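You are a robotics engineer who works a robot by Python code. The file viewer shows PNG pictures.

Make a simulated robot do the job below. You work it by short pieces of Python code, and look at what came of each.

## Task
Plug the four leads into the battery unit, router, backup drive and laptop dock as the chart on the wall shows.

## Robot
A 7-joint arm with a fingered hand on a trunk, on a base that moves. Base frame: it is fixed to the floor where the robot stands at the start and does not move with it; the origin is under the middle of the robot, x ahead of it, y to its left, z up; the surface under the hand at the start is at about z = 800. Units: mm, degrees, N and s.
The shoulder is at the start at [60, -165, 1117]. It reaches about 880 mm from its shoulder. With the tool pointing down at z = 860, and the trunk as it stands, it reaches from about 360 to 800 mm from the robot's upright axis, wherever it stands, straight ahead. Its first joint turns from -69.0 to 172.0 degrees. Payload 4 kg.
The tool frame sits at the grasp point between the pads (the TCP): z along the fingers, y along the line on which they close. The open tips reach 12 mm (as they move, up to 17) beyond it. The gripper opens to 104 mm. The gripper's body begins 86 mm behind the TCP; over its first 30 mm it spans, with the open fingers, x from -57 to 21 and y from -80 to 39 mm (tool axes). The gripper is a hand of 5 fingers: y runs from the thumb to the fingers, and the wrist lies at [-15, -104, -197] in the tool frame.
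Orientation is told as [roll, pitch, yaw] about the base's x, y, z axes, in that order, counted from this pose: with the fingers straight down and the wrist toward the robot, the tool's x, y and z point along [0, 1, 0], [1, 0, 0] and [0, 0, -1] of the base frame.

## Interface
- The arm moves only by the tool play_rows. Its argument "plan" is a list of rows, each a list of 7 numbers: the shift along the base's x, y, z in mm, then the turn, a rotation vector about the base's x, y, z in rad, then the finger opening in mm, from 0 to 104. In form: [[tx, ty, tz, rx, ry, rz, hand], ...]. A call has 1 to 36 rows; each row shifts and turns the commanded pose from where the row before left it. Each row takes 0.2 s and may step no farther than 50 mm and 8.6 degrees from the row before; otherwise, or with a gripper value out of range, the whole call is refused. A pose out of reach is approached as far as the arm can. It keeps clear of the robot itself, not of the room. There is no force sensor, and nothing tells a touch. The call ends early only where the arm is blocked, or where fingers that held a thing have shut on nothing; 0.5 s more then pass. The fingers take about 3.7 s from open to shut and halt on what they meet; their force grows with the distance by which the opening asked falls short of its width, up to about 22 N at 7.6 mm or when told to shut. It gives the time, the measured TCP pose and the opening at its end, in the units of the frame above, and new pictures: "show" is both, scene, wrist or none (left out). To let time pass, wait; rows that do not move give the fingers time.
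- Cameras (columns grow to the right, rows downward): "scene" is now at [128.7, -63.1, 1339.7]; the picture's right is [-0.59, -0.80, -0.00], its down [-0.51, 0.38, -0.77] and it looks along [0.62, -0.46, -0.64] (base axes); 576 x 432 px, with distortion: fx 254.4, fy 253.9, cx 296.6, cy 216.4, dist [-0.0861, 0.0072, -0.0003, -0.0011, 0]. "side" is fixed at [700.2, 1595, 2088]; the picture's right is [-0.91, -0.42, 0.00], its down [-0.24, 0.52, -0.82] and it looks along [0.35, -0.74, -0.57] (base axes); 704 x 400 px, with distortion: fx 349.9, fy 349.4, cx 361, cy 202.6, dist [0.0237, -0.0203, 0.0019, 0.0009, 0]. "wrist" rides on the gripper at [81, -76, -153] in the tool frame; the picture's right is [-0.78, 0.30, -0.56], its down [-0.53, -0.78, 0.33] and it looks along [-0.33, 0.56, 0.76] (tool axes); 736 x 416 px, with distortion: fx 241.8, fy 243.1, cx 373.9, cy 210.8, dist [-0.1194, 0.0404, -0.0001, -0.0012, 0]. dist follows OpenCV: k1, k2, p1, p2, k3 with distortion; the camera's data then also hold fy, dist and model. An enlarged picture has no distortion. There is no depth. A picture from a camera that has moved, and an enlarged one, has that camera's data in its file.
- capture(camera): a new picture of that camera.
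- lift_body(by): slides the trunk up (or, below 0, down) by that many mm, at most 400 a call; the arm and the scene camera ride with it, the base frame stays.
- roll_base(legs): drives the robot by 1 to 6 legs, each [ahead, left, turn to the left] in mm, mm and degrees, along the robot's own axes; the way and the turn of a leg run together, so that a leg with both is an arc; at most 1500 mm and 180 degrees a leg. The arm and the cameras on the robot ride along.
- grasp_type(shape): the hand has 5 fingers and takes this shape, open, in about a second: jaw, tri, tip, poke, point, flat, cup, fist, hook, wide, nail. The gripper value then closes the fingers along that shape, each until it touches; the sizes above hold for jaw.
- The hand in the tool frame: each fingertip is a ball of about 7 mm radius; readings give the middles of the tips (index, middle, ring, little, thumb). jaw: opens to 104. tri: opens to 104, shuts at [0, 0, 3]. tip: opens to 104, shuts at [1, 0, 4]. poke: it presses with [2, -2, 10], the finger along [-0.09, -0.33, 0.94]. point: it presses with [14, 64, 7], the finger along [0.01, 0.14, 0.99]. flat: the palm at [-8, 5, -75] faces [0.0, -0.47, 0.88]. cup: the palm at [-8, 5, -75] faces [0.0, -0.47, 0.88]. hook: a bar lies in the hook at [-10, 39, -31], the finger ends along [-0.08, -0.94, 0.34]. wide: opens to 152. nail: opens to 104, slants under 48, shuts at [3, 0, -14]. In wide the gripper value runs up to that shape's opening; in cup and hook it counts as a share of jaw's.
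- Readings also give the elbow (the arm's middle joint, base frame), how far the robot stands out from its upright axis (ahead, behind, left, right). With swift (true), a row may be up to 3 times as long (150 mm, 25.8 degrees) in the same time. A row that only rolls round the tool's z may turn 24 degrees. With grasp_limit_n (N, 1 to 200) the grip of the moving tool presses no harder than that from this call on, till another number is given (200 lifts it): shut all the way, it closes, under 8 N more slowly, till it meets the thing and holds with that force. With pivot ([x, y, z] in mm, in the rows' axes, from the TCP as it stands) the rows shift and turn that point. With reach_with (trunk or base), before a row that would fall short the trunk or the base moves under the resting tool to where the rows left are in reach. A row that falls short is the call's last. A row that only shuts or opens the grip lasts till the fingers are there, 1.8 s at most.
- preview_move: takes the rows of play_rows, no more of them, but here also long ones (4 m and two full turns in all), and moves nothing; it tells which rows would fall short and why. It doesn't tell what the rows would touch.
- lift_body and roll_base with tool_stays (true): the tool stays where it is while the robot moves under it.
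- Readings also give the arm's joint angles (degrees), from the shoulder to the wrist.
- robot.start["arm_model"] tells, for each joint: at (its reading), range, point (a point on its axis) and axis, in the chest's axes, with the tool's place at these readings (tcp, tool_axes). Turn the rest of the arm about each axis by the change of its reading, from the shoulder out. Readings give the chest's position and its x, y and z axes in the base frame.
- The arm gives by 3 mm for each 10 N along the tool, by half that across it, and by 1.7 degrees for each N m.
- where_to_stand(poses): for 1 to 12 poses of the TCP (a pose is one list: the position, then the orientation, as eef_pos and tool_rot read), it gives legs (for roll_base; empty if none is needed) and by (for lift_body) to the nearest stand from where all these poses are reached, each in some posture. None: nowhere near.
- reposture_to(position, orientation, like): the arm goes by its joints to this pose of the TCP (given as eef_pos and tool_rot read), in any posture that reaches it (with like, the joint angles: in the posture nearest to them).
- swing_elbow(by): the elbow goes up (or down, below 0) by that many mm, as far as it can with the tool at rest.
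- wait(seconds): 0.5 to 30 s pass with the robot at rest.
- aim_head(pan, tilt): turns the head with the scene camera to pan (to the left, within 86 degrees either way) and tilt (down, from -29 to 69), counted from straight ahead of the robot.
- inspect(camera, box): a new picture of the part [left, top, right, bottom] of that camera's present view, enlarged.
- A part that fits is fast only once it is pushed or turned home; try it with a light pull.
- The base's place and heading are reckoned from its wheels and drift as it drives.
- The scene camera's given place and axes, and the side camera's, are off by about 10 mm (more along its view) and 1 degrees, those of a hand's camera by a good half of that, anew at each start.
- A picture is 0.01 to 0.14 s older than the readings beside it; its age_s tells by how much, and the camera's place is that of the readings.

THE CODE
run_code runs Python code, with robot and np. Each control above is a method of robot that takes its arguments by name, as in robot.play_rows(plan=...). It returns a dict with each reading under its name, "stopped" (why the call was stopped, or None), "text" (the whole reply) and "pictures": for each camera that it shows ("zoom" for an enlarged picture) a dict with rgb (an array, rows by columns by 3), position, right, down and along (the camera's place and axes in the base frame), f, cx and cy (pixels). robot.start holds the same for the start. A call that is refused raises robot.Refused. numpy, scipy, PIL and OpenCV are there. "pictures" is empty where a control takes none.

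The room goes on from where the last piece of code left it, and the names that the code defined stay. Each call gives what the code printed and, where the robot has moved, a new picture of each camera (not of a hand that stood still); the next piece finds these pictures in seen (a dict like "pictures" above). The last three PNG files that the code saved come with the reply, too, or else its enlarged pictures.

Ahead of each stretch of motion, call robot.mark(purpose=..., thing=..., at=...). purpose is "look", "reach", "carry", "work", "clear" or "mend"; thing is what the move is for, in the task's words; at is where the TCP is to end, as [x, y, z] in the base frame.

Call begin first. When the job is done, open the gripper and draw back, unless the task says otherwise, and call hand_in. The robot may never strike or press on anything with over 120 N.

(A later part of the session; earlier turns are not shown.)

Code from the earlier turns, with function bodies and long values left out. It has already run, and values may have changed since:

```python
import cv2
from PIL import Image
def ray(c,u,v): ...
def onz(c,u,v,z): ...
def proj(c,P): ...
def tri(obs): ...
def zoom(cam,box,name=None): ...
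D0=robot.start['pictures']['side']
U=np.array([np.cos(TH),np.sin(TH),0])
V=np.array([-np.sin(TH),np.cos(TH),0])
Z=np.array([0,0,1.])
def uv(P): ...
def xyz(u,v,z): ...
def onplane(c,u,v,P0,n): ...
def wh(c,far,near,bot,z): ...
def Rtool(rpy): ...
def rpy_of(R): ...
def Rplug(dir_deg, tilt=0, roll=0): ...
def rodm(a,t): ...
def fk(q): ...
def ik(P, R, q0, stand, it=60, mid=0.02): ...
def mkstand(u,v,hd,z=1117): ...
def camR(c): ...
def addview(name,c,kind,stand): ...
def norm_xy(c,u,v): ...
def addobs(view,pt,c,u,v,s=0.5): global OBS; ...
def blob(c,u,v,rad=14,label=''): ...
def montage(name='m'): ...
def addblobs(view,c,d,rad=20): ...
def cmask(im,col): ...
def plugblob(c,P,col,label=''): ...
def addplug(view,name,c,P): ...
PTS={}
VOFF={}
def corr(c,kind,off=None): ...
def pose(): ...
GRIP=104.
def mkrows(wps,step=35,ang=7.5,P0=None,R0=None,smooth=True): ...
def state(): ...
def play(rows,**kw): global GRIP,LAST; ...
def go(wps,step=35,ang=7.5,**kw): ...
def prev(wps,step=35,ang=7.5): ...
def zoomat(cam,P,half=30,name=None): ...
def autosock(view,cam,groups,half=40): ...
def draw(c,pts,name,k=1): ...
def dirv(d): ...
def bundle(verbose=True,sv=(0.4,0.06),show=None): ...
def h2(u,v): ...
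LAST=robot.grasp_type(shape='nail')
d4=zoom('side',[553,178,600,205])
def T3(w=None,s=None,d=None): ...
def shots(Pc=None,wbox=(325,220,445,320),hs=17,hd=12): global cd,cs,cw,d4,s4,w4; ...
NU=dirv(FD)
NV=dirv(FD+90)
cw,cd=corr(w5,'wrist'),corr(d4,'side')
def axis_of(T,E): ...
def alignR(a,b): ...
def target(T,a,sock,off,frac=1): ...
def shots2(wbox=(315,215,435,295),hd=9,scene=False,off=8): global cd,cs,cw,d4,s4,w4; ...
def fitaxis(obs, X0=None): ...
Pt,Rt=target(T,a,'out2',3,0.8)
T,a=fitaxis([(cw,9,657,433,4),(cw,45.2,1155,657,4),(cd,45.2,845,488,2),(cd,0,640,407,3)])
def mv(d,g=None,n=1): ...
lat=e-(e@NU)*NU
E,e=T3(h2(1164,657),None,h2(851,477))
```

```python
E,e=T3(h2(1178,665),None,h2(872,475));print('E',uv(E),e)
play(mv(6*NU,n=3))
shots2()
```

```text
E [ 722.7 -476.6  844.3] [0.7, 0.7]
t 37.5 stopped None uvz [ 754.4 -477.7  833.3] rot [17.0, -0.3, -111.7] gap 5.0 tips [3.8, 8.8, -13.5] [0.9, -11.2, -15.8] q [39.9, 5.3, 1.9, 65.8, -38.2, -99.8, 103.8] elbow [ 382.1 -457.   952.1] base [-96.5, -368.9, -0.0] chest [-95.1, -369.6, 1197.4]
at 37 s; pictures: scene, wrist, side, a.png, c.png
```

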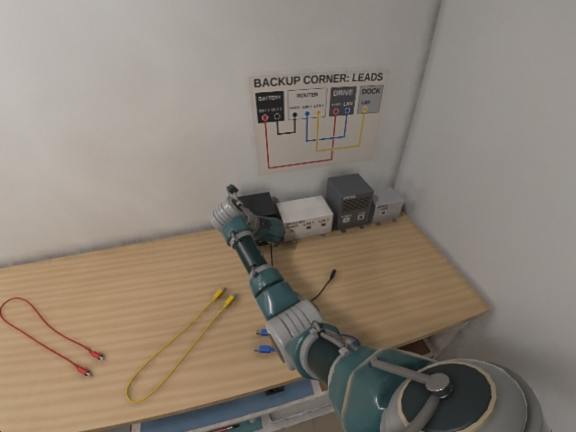

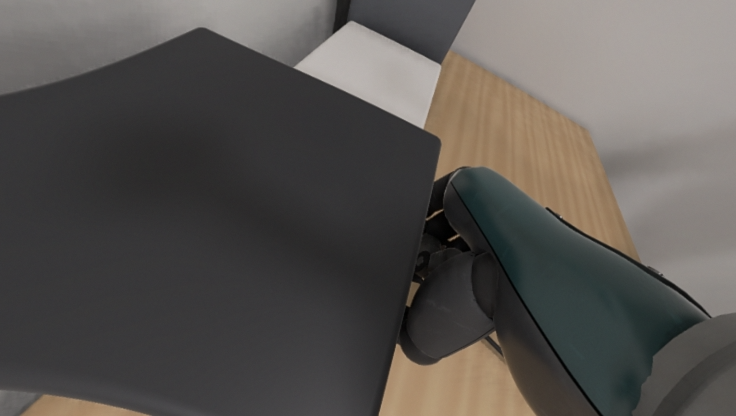

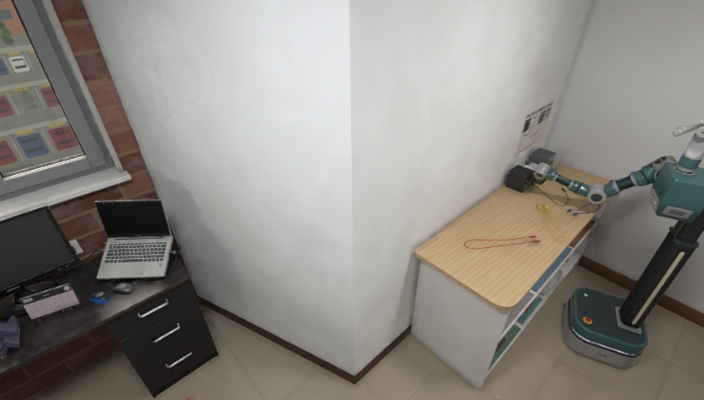

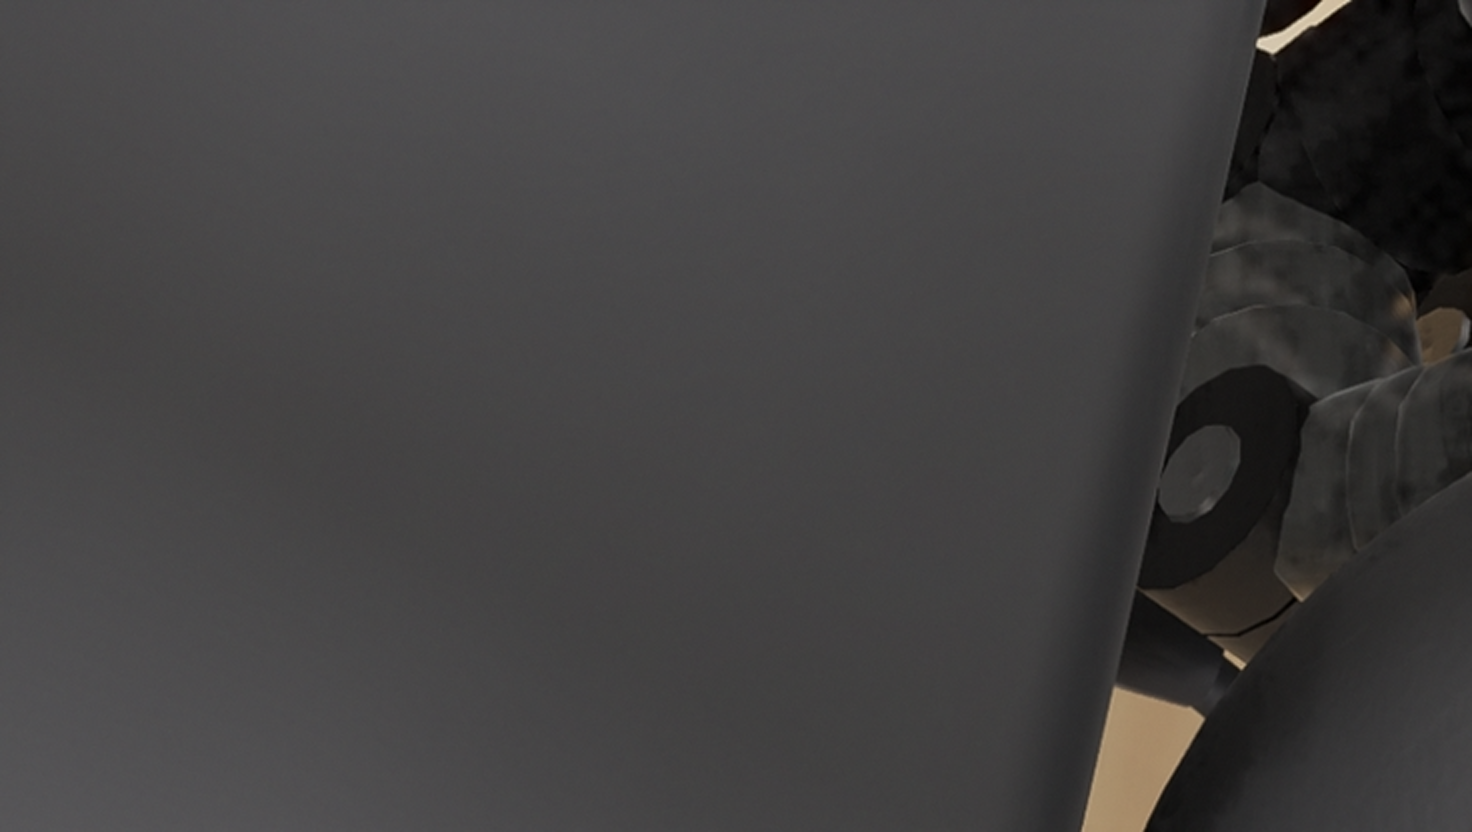

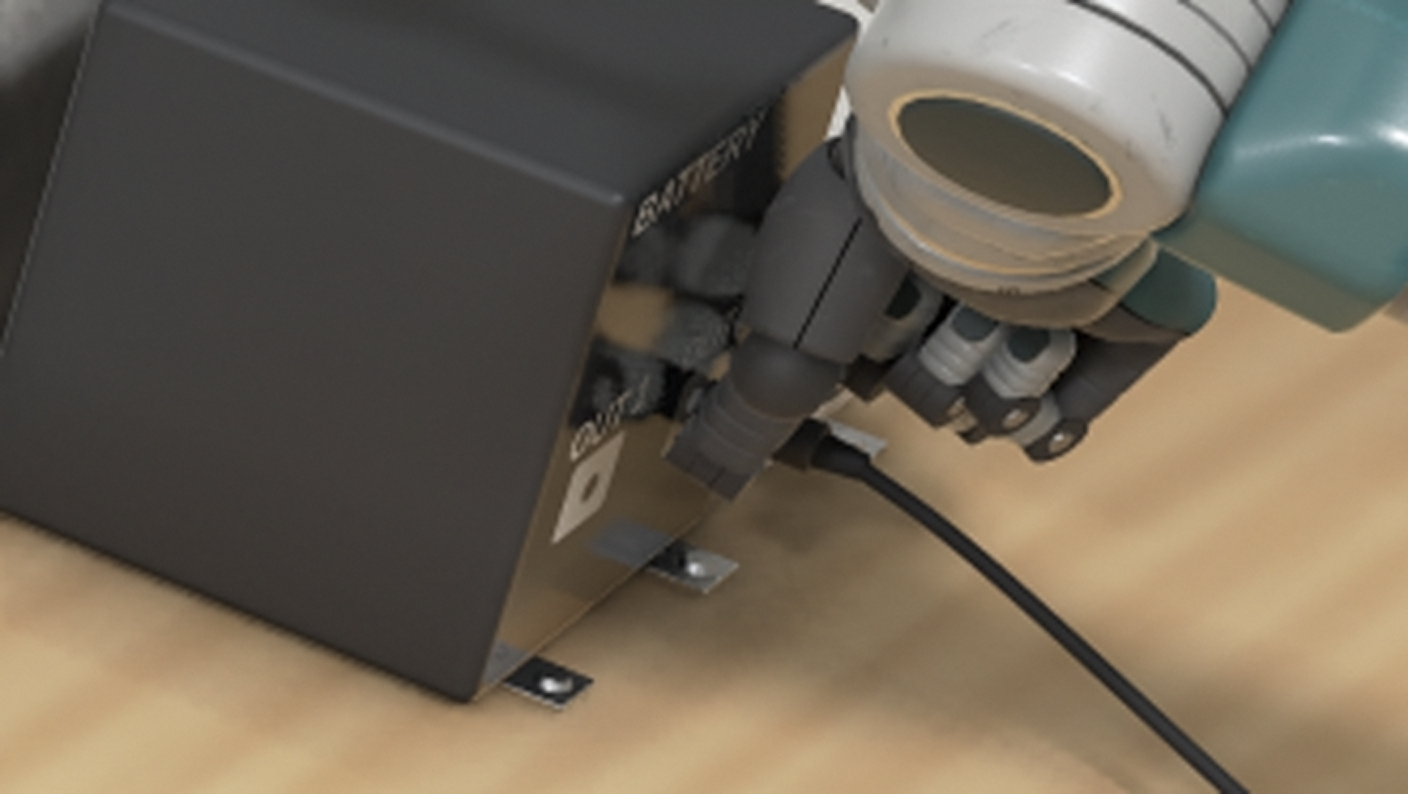

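```python
E,e=T3(h2(1208,680),None,h2(866,467));print('E',uv(E),e)
play(mv(3*NU,n=2))
shots2()
```

```text
E [ 726.9 -475.   845.1] [1.0, 1.0]
t 38.0 stopped None uvz [ 756.4 -477.9  834.1] rot [16.9, -0.2, -111.7] gap 5.0 tips [3.3, 8.9, -13.8] [0.9, -11.2, -15.8] q [40.3, 5.3, 1.9, 65.0, -38.2, -99.6, 104.0] elbow [ 384.9 -458.9  950.5] base [-96.4, -368.9, -0.0] chest [-96.3, -367.8, 1196.7]
at 38 s; pictures: scene, wrist, side, a.png, c.png
```

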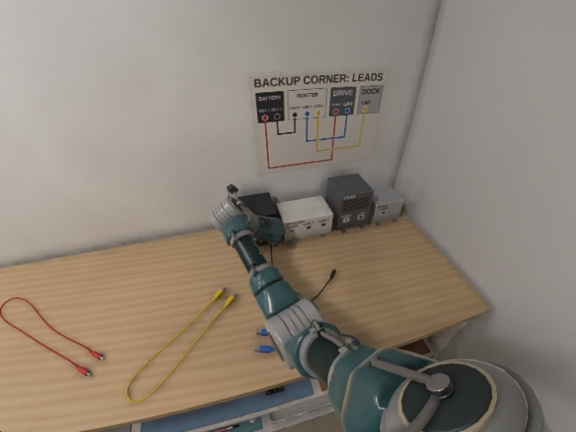

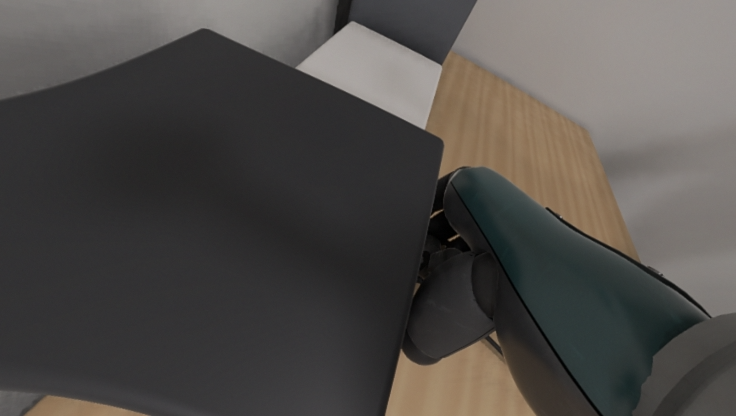

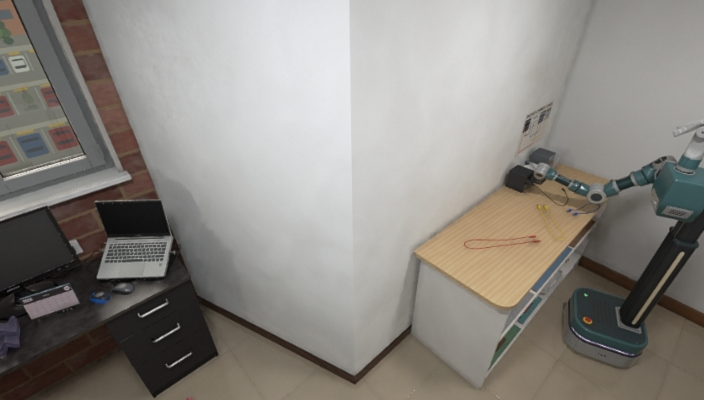

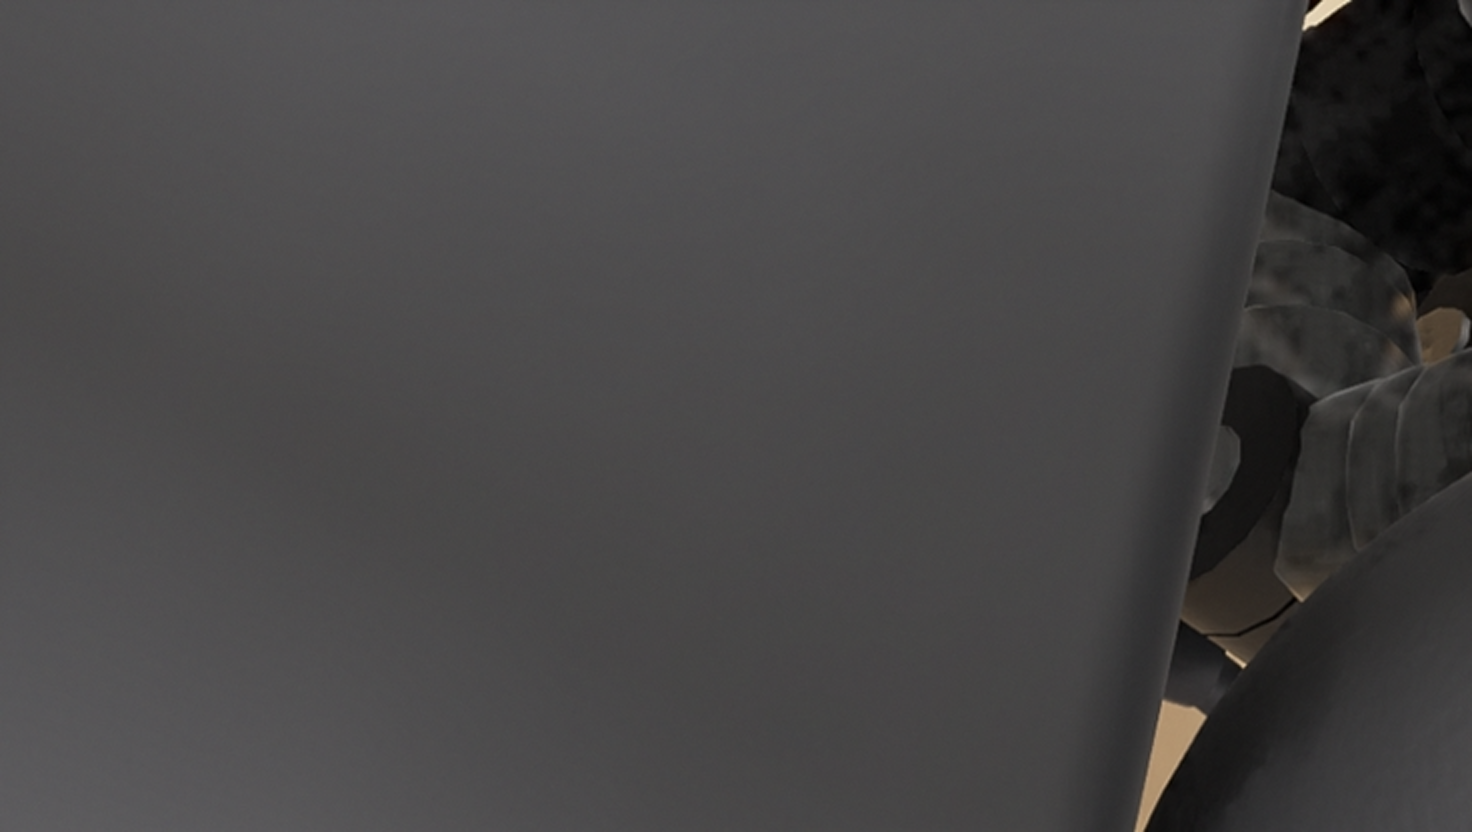

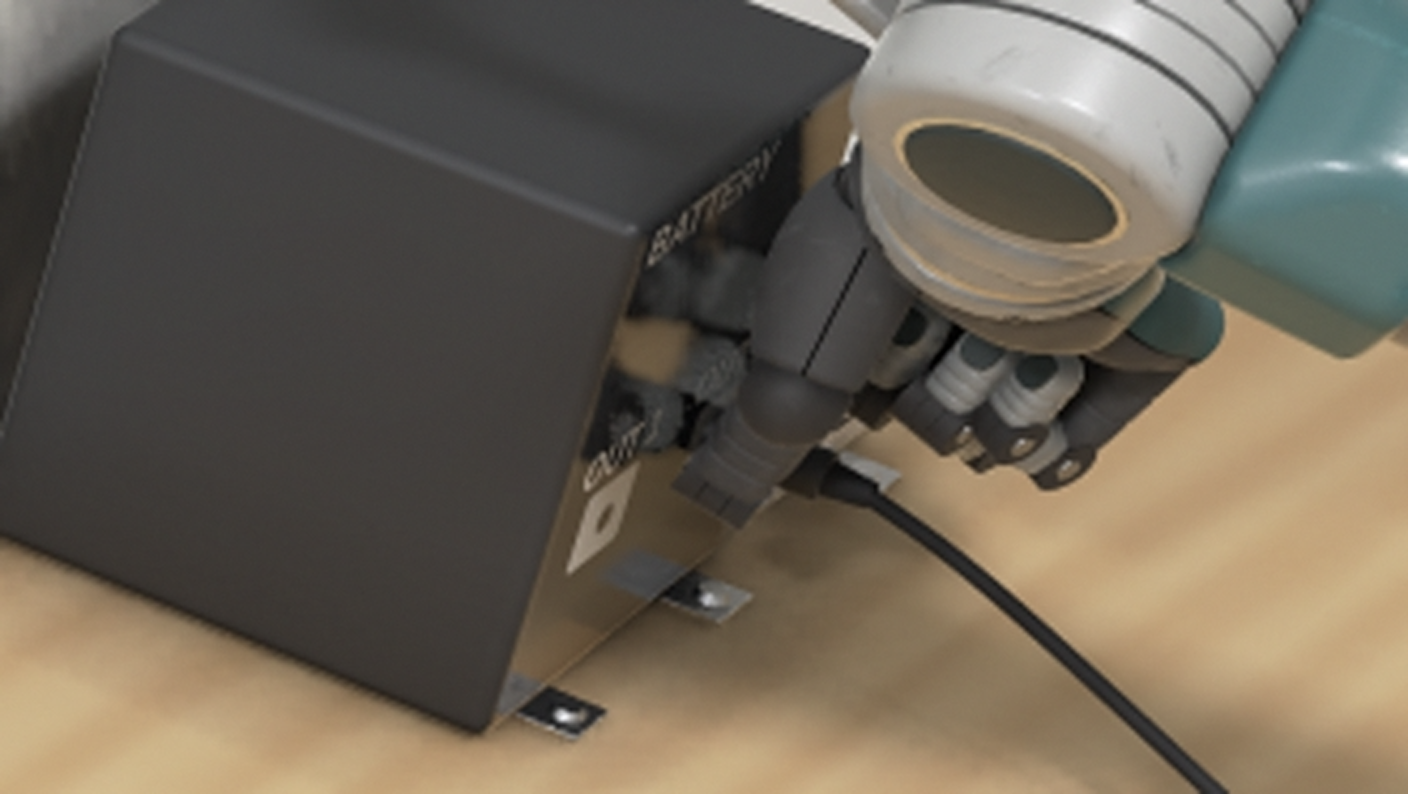

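```python
TR=[]
def track(sock,cam='side',back=25,label=''):
    Pc=PTS[sock]-back*NU
    c0=corr(D0 if cam=='side' else seen[cam],cam);u,v=proj(c0,Pc);hd=10
    z=zoom(cam,[u-hd*1.76,v-hd,u+hd*1.76,v+hd]);c=corr(z,cam);u,v=proj(c,Pc)
    s=c['f']/((Pc-c['position'])@c['along']);k=7/s
    M=np.array([[k,0,230-k*u],[0,k,150-k*v]]);im=cv2.warpAffine(z['rgb'],M,(460,300),flags=cv2.INTER_CUBIC)
    im=(255*(im/255.)**0.7).astype(np.uint8)
    for d in (0,26,36):
        for h in (9,-9):
            p=M@np.r_[proj(c,PTS[sock]-d*NU+h*(Z if cam=='side' else NV)),1];cv2.circle(im,(int(round(p[0])),int(round(p[1]))),1,(0,255,0),-1)
    cv2.putText(im,label+' u=%.1f'%uv(pose()[0])[0],(5,15),0,0.5,(255,255,0),1);TR.append(im)
    L=TR+[np.zeros_like(im)]*(-len(TR)%3);Image.fromarray(np.vstack([np.hstack(L[i:i+3]) for i in range(0,len(L),3)])).save('t.png')
track('out2',label='before')
play(mv(2*NU));track('out2',label='pressed')
play(mv(-7*NU,n=3));track('out2',label='pulled')
```

```text
t 38.7 stopped None uvz [ 758.2 -478.2  833.9] rot [16.9, -0.2, -111.7] gap 5.1 tips [3.3, 8.9, -13.8] [0.9, -11.2, -15.8] q [40.7, 5.3, 1.9, 64.3, -38.2, -99.3, 104.1] elbow [ 383.5 -457.8  954.4] base [-96.5, -368.9, -0.0] chest [-96.7, -367.7, 1196.7]
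t 39.8 stopped None uvz [ 756.4 -478.8  833.7] rot [17.1, -0.2, -111.5] gap 4.7 tips [3.7, 8.5, -12.4] [2.4, -11.6, -15.1] q [39.7, 5.3, 1.9, 66.3, -38.3, -99.8, 103.7] elbow [ 382.5 -455.3  949.1] base [-96.2, -369.0, -0.0] chest [-92.9, -370.3, 1197.7]
at 40 s; pictures: scene, wrist, side, t.png
```

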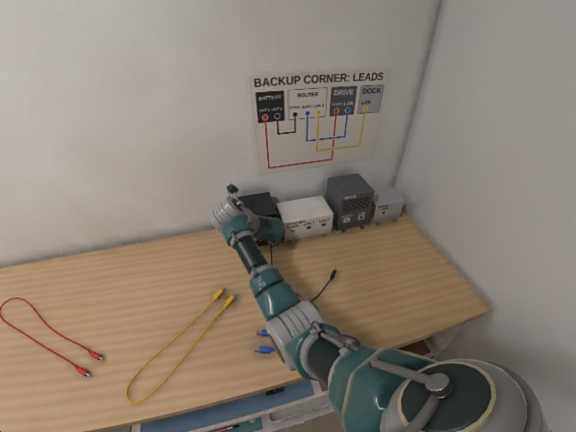

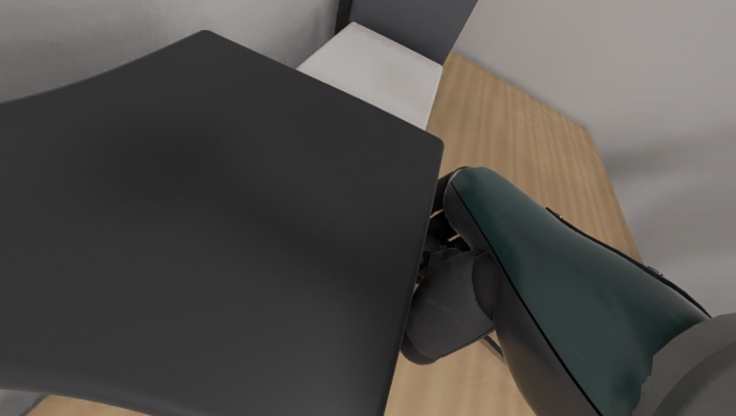

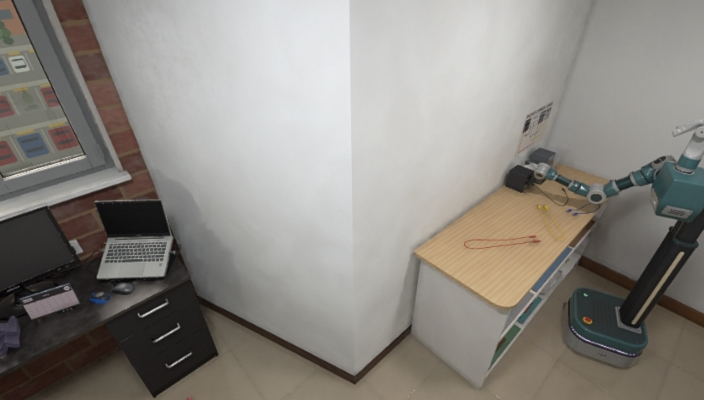

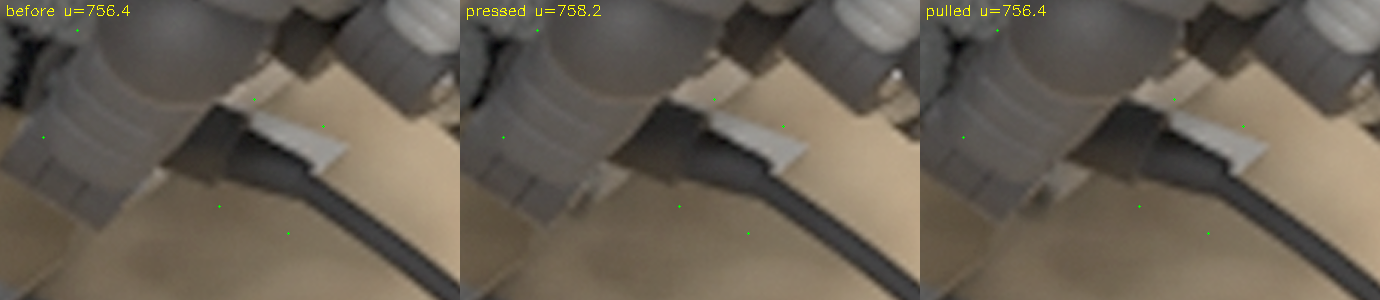

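```python
s4=zoom('scene',[310,258,355,292],'b');cs=corr(s4,'scene')
Kc=onz(corr(seen['scene'],'scene'),332,275,806)
def sidez(Pc,hd=10,name='c'):
    global d4,cd
    u,v=proj(corr(D0,'side'),Pc);d4=zoom('side',[u-hd*1.76,v-hd,u+hd*1.76,v+hd]);draw(d4,[],name,2);cd=corr(d4,'side')
sidez(Kc+60*V-40*U,24)
```

```text
at 40 s; pictures: b.png, c.png
```

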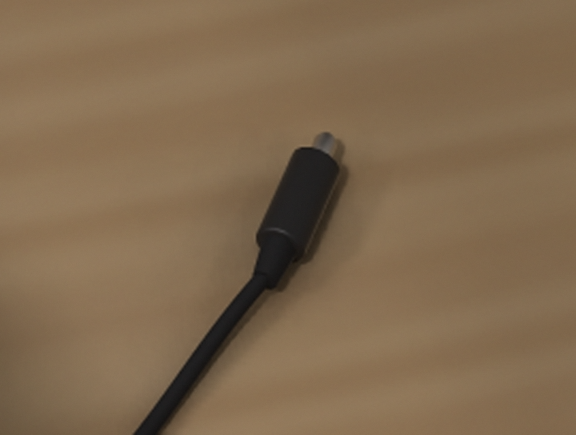

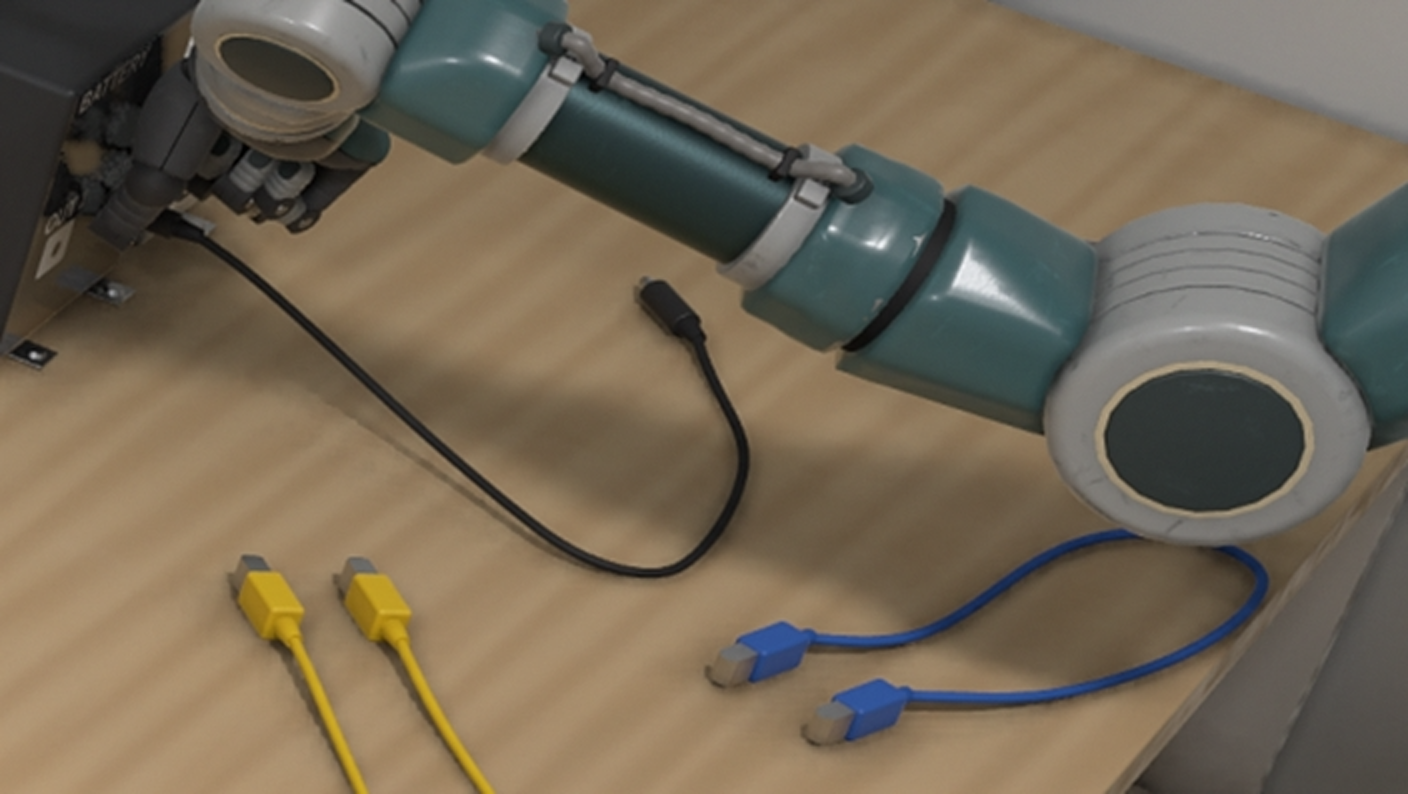

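```python
ZT=799.3
T=onz(cs,326,134,ZT+6);E=onz(cs,265,282,ZT+6);print(uv(T),uv(E));a=axis_of(T,E);print(uv(T3(None,(265,282),h2(697,338))[0]))
dK=np.degrees(np.arctan2(a@V,a@U));K1=(T+E)/2-1.5*a
NP_=np.array([3.2,-0.8,-13.8])
Rg=Rplug(dK,24);Pg=K1*[1,1,0]+(ZT+8.6)*Z-Rg@NP_
P,R=pose()
wps=[(P-8*NU+14*Z,R,22,10),(P-45*NU+35*Z-10*NV,R,22),(Pg+55*Z+15*V,Rg,22),(Pg+16*Z,Rg,22,16)]
print(robot.preview_move(plan=mkrows(wps,30,6))['text'])
def standnow():return np.array(LAST['chest position']),np.array(LAST['chest axes']).T
print(ik(Pg,Rg,LAST['joint angles'],standnow()))
```

```text
[ 608.2 -644.4  805.3] [ 573.2 -614.3  805.3]
len 46.2 dir -40.6 pitch 0.0
[ 574.1 -614.6  805.2]
every row is in reach
fingertips at the last pose, as now bent (base frame): [[321.0, -800.0, 824.0], [317.0, -767.0, 861.0], [311.0, -751.0, 861.0], [305.0, -740.0, 860.0], [339.0, -788.0, 826.0]]
(array([  20.2,   -2.1,   25.7,   91.5,  -56.3, -107.3,  117.5]), np.float64(0.0031872526717765764), np.float64(0.0005730577741746926), array([ 280. , -458.4,  884.4]), array([ 587.8, -490.4,  968.1]))
at 40 s; pictures: scene, wrist, side
```

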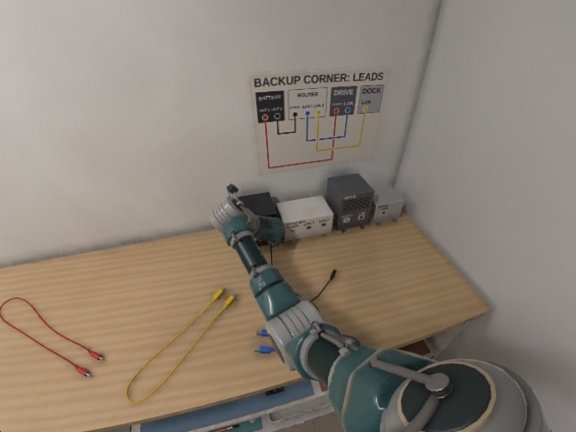

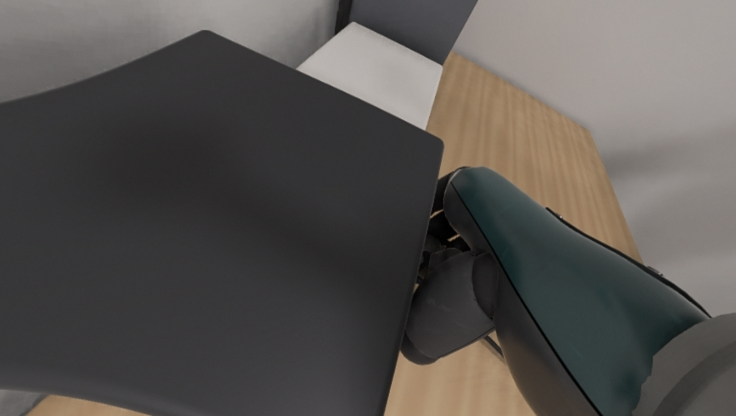

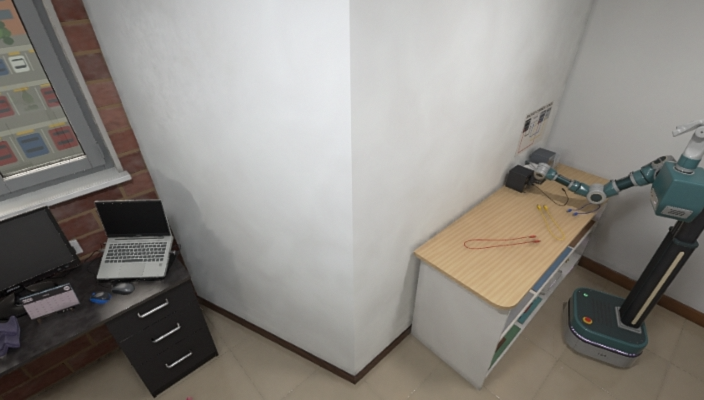

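```python
def L3(p):return [float(x) for x in p]
robot.mark(purpose='clear',thing='black plug in battery OUT 2',at=L3(wps[1][0]))
play([[0,0,0,0,0,0,22]])
robot.mark(purpose='reach',thing='black lead, plug for router POWER',at=L3(Pg))
go(wps,30,6)
w4=zoom('wrist',[325,220,445,320],'a');cw=corr(w4,'wrist')
s4=zoomat('scene',PTS['out2']-15*U,14,'b');cs=corr(s4,'scene')
sidez(PTS['out2']-50*U,14)
```

```text
t 41.3 stopped None uvz [ 755.8 -477.6  833.5] rot [17.0, -0.2, -111.5] gap 22.1 tips [2.3, 18.3, -14.9] [2.6, -18.1, -15.3] q [39.7, 5.2, 1.9, 66.3, -38.3, -99.8, 103.7] elbow [ 382.5 -455.3  949.1] base [-96.5, -368.9, -0.0] chest [-93.2, -369.9, 1197.7]
t 45.0 stopped None uvz [ 591.  -630.5  810.1] rot [23.9, 0.0, -151.3] gap 22.1 tips [2.3, 18.3, -14.9] [2.6, -18.1, -15.3] q [20.6, -1.4, 24.2, 93.7, -56.6, -110.0, 115.8] elbow [ 282.1 -464.8  886.2] base [-96.4, -368.9, -0.0] chest [-94.9, -369.5, 1197.5]
 err [-0.06  0.26  0.11] [0.07 0.08 0.04]
at 45 s; pictures: scene, wrist, side, a.png, b.png, c.png
```

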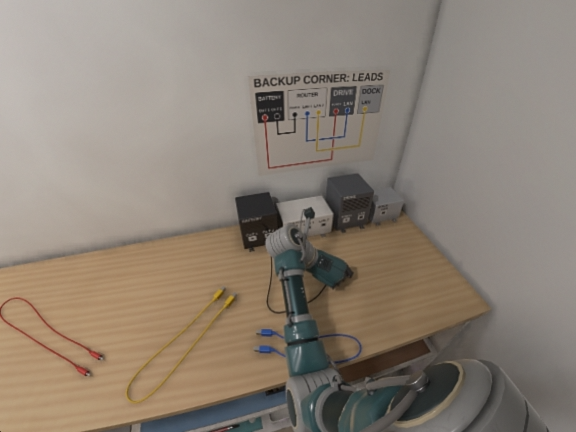

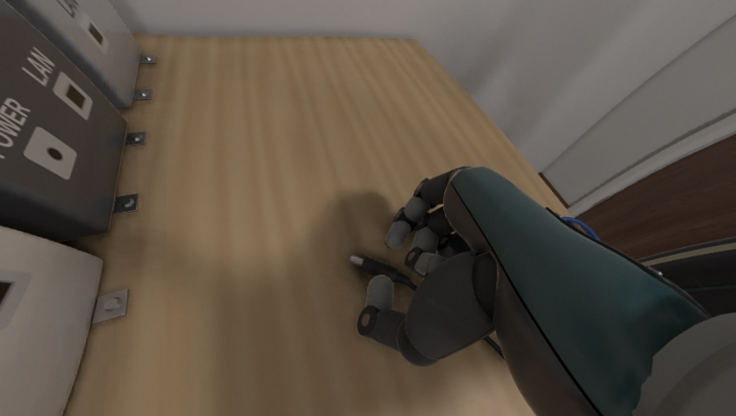

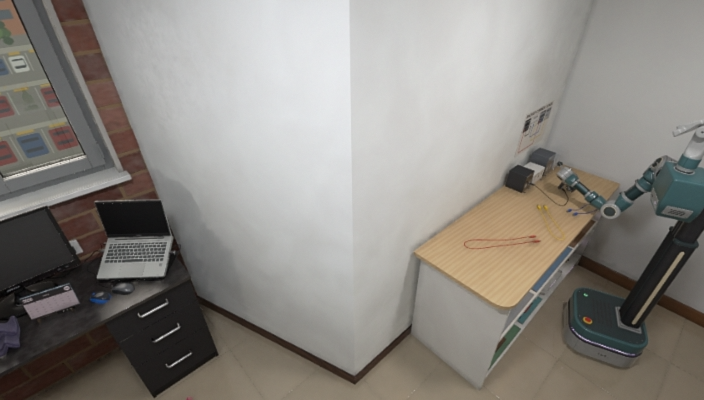

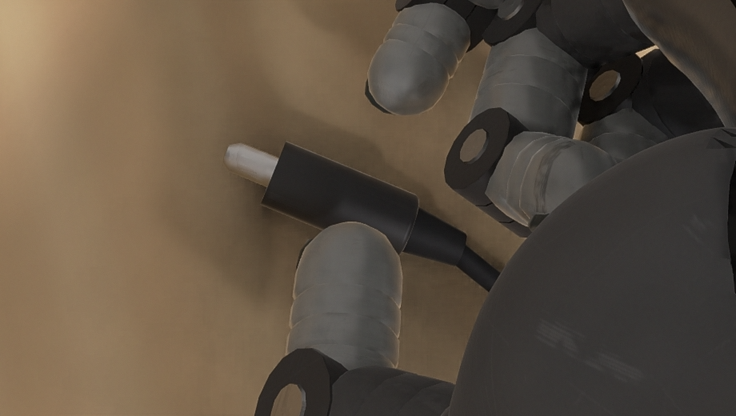

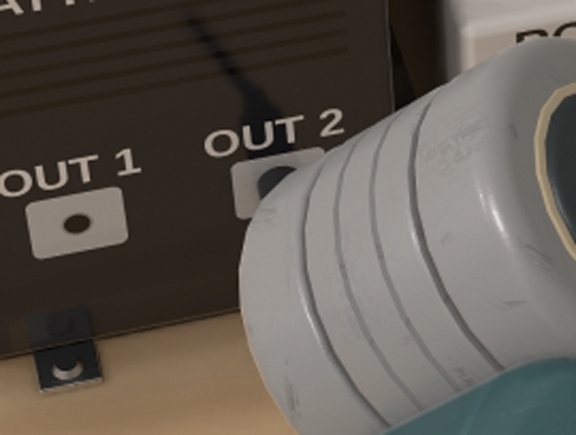

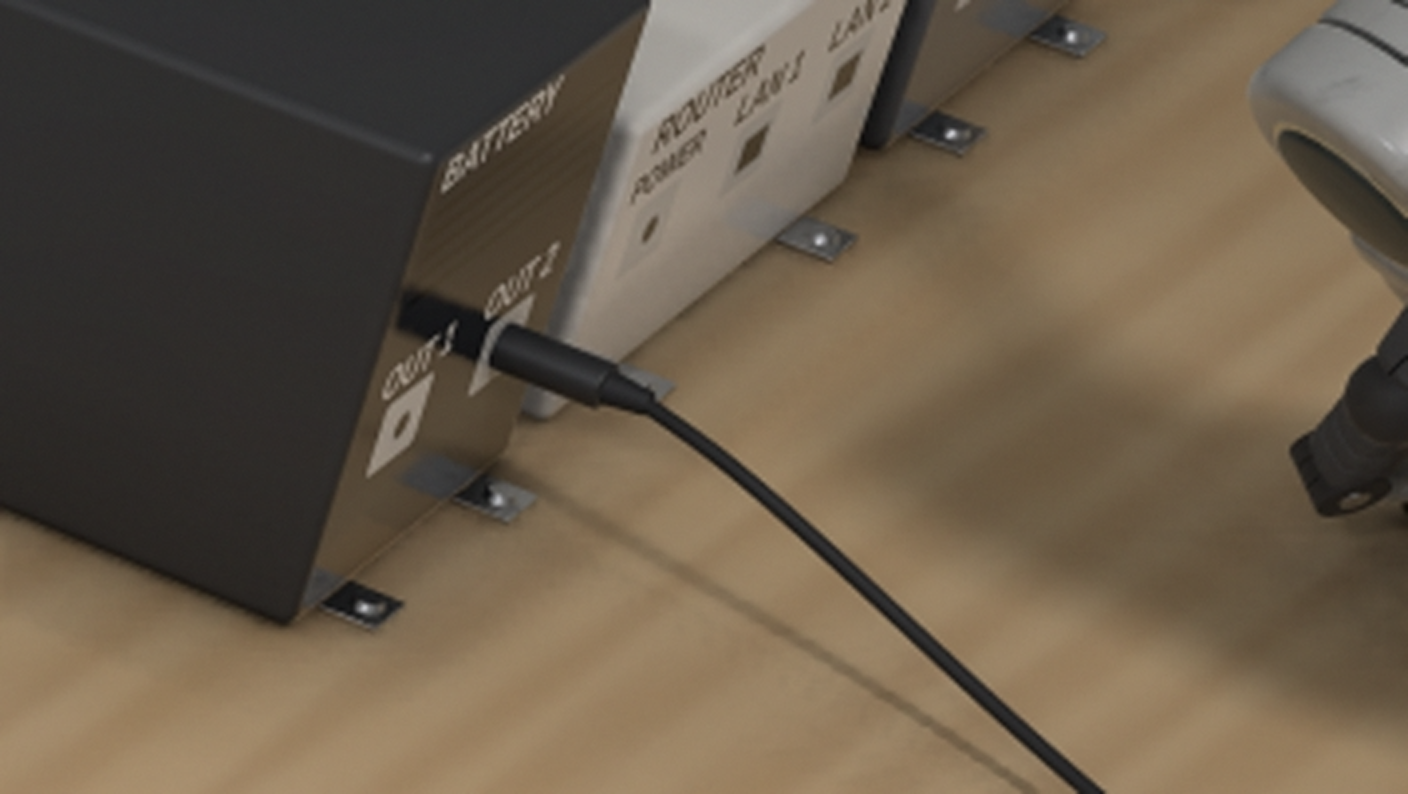

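```python
addview('W6',seen['wrist'],'wrist',1)
autosock('W6','wrist',[['dpow'],['dlan','dock']],half=45);montage('m')
SK=['out1','out2','rpow','lan1','lan2','dpow','dlan','dock']
bundle(verbose=False,show=SK);print(VOFF['W6'])
cw=corr(w4,'wrist')
T=onz(cw,226,153,ZT+6);E=onz(cw,462,250,ZT+6);print(uv(T),uv(E));a=axis_of(T,E)
dK=np.degrees(np.arctan2(a@V,a@U));K1=(T+E)/2-1.5*a
Rg=Rplug(dK,24);Pg=K1*[1,1,0]+(ZT+8.3)*Z-Rg@NP_;print(uv(Pg-pose()[0]))
```

```text
wrist [-0.89 -4.22 15.51  0.14 -0.84 -0.26] [0.61 0.68 1.01 0.09 0.08 0.12]
scene [10.22  3.85  6.08 -0.48  0.43  0.38] [1.39 1.35 1.36 0.11 0.11 0.11]
side [ 2.12  0.09 18.26  0.29 -0.3  -0.2 ] [4.99 4.1  4.75 0.12 0.12 0.14]
stands [[-0.5155171948712656, -0.5258747381673805, -0.13512867932291067]] rms 0.66 []
dlan [ 760.1 -800.8  845.3] [0.6 0.8 1.1] 
dock [ 759.6 -889.7  845.1] [0.7 0.9 1.1] 
dpow [ 760.3 -744.8  845.5] [0.5 0.7 1.1] 
lan1 [ 761.9 -610.2  845.3] [0.5 0.5 1. ] 
lan2 [ 761.2 -662.   845.4] [0.5 0.5 1. ] 
out1 [ 763.5 -424.6  845.3] [0.6 0.6 1. ] 
out2 [ 763.1 -476.5  845.2] [0.6 0.6 1. ] 
rpow [ 762.3 -554.3  845.3] [0.5 0.5 1. ] 
[-0.   0.2  0.  -0.   0.  -0. ]
[ 606.7 -645.4  805.3] [ 572.6 -615.1  805.3]
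len 45.6 dir -41.7 pitch 0.0
[ -1.   -1.1 -16.4]
at 45 s; pictures: m.png
```

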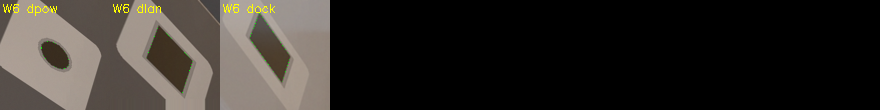

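```python
go([(Pg,Rg,22)],step=7)
play([[0,0,0,0,0,0,0]]*2,grasp_limit_n=8)
w4=zoom('wrist',[325,220,445,320],'a');cw=corr(w4,'wrist');sidez(K1,9)
```

```text
t 46.2 stopped None uvz [ 588.6 -630.7  793.7] rot [24.1, 0.0, -152.8] gap 22.1 tips [2.3, 18.3, -14.9] [2.6, -18.1, -15.3] q [20.2, -1.9, 25.1, 91.6, -56.4, -108.7, 118.9] elbow [ 278.1 -459.1  885.3] base [-96.4, -369.0, -0.0] chest [-94.9, -369.5, 1197.5]
 err [-1.4   0.95  0.01] [-0.07 -0.07 -0.41]
t 48.0 stopped None uvz [ 588.6 -630.9  793.9] rot [24.1, 0.0, -152.8] gap 5.6 tips [4.2, 8.7, -13.4] [2.1, -11.6, -15.3] q [20.2, -1.9, 25.1, 91.6, -56.4, -108.6, 118.9] elbow [ 278.1 -459.1  885.3] base [-96.4, -368.9, -0.0] chest [-95.2, -369.3, 1197.6]
at 48 s; pictures: scene, wrist, side, a.png, c.png
```

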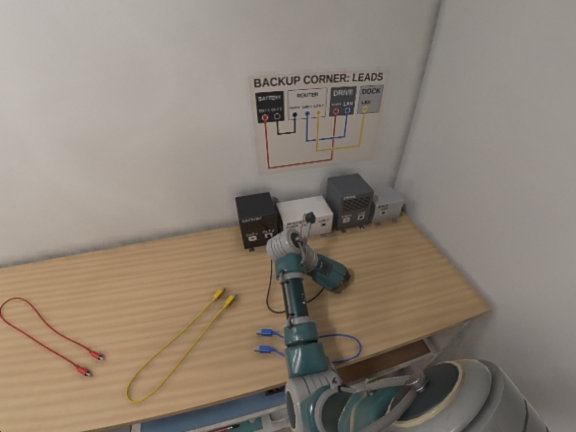

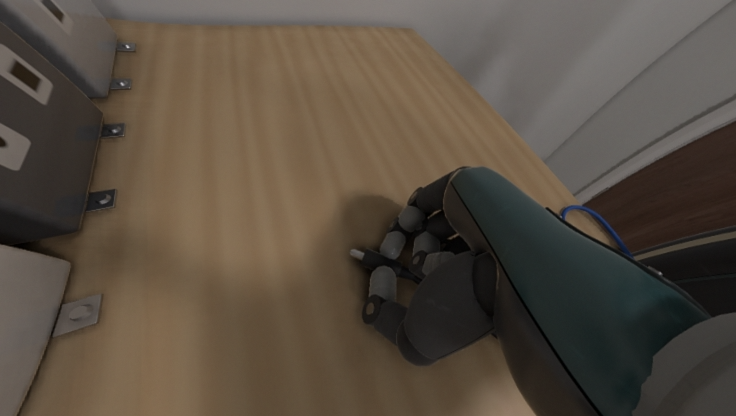

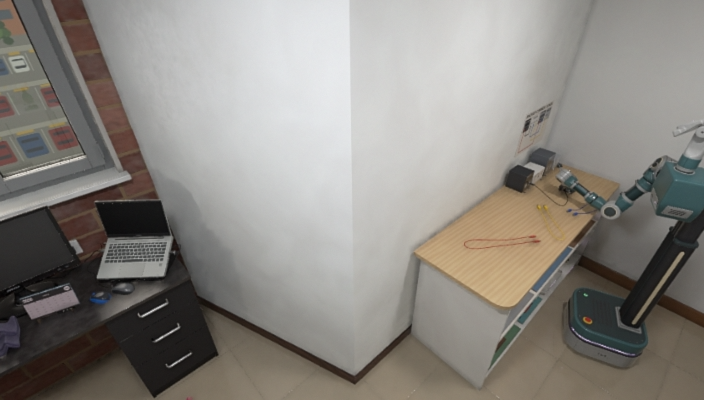

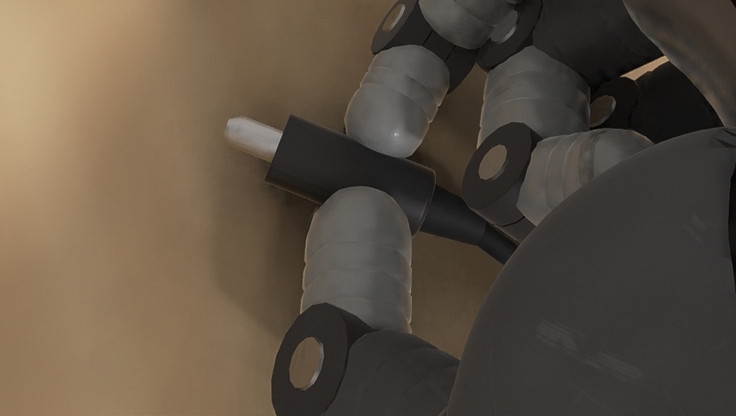

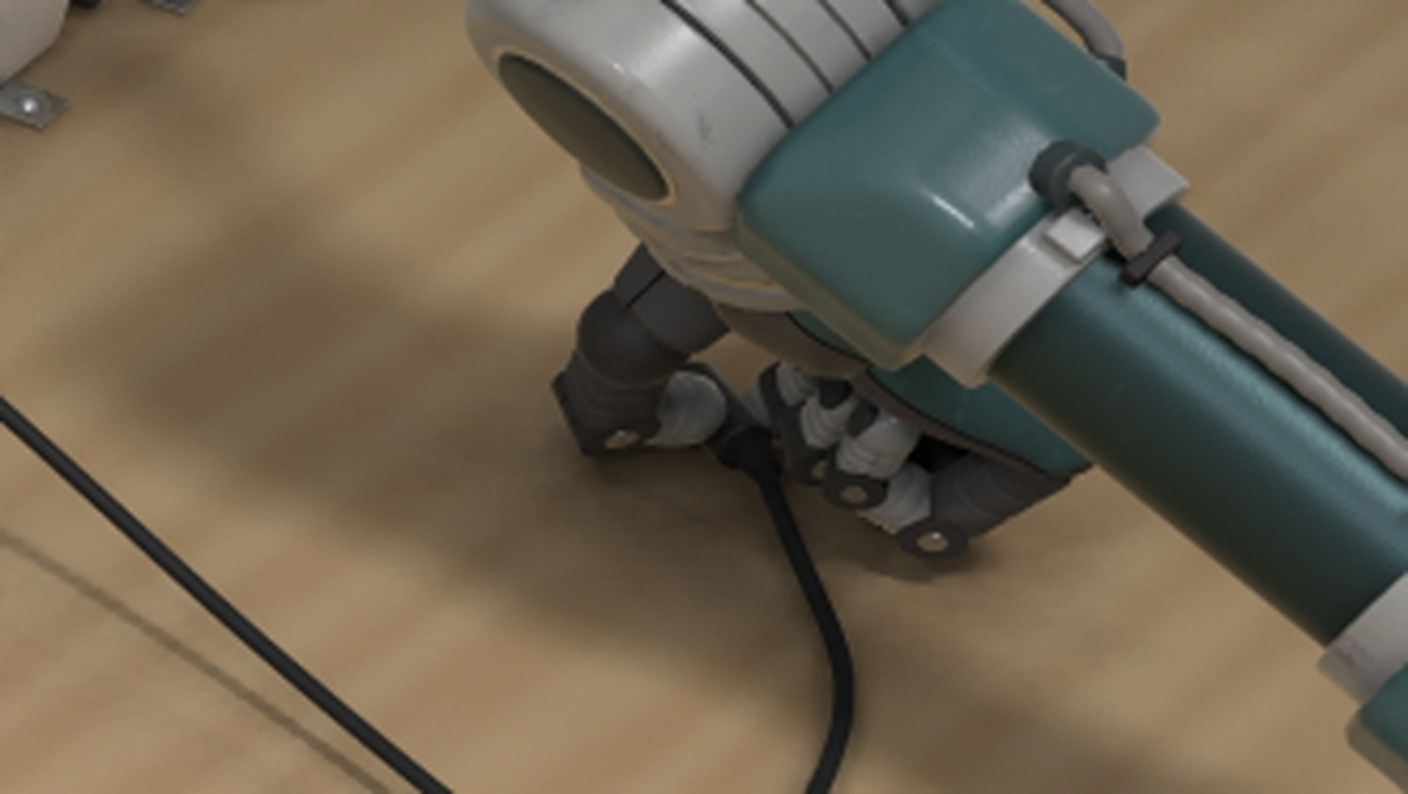

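```python
P,R=pose();T=onz(cw,225,129,ZT+6.5);E=onz(cw,482,235,ZT+6.5);a=axis_of(T,E)
Pt,Rt=target(T,a,'rpow',12)
robot.mark(purpose='carry',thing='black lead, plug to router POWER',at=L3(Pt))
play(mv(4*Z)+mv(16*Z,n=2))
go([(P+30*Z+25*U+15*V,Rplug(-32,24),0),(Pt-40*NU-6*NV,Rplug(-6,24),0),(Pt,Rt,0,14)],22,6,grasp_limit_n=14)
shots2(scene=False)
```

```text
len 45.9 dir -43.5 pitch 0.0
t 49.0 stopped None uvz [ 588.5 -632.2  815.2] rot [24.3, 0.1, -152.7] gap 5.2 tips [4.2, 8.7, -13.4] [2.8, -13.0, -15.3] q [21.2, -1.6, 24.6, 93.8, -57.5, -110.8, 116.2] elbow [ 288.  -460.6  885.5] base [-96.4, -369.0, -0.0] chest [-94.9, -369.5, 1197.5]
t 51.7 stopped None uvz [ 727.9 -554.1  833. ] rot [23.9, 0.2, -109.8] gap 4.4 tips [4.6, 7.3, -12.8] [2.8, -13.0, -15.3] q [26.7, 9.6, 8.0, 84.4, -35.5, -94.5, 98.7] elbow [ 332.2 -505.9  908.4] base [-96.4, -369.0, -0.0] chest [-94.4, -369.8, 1197.2]
 err [ 1.35  1.83 -0.42] [0.2  0.2  0.15]
at 52 s; pictures: scene, wrist, side, a.png, c.png
```

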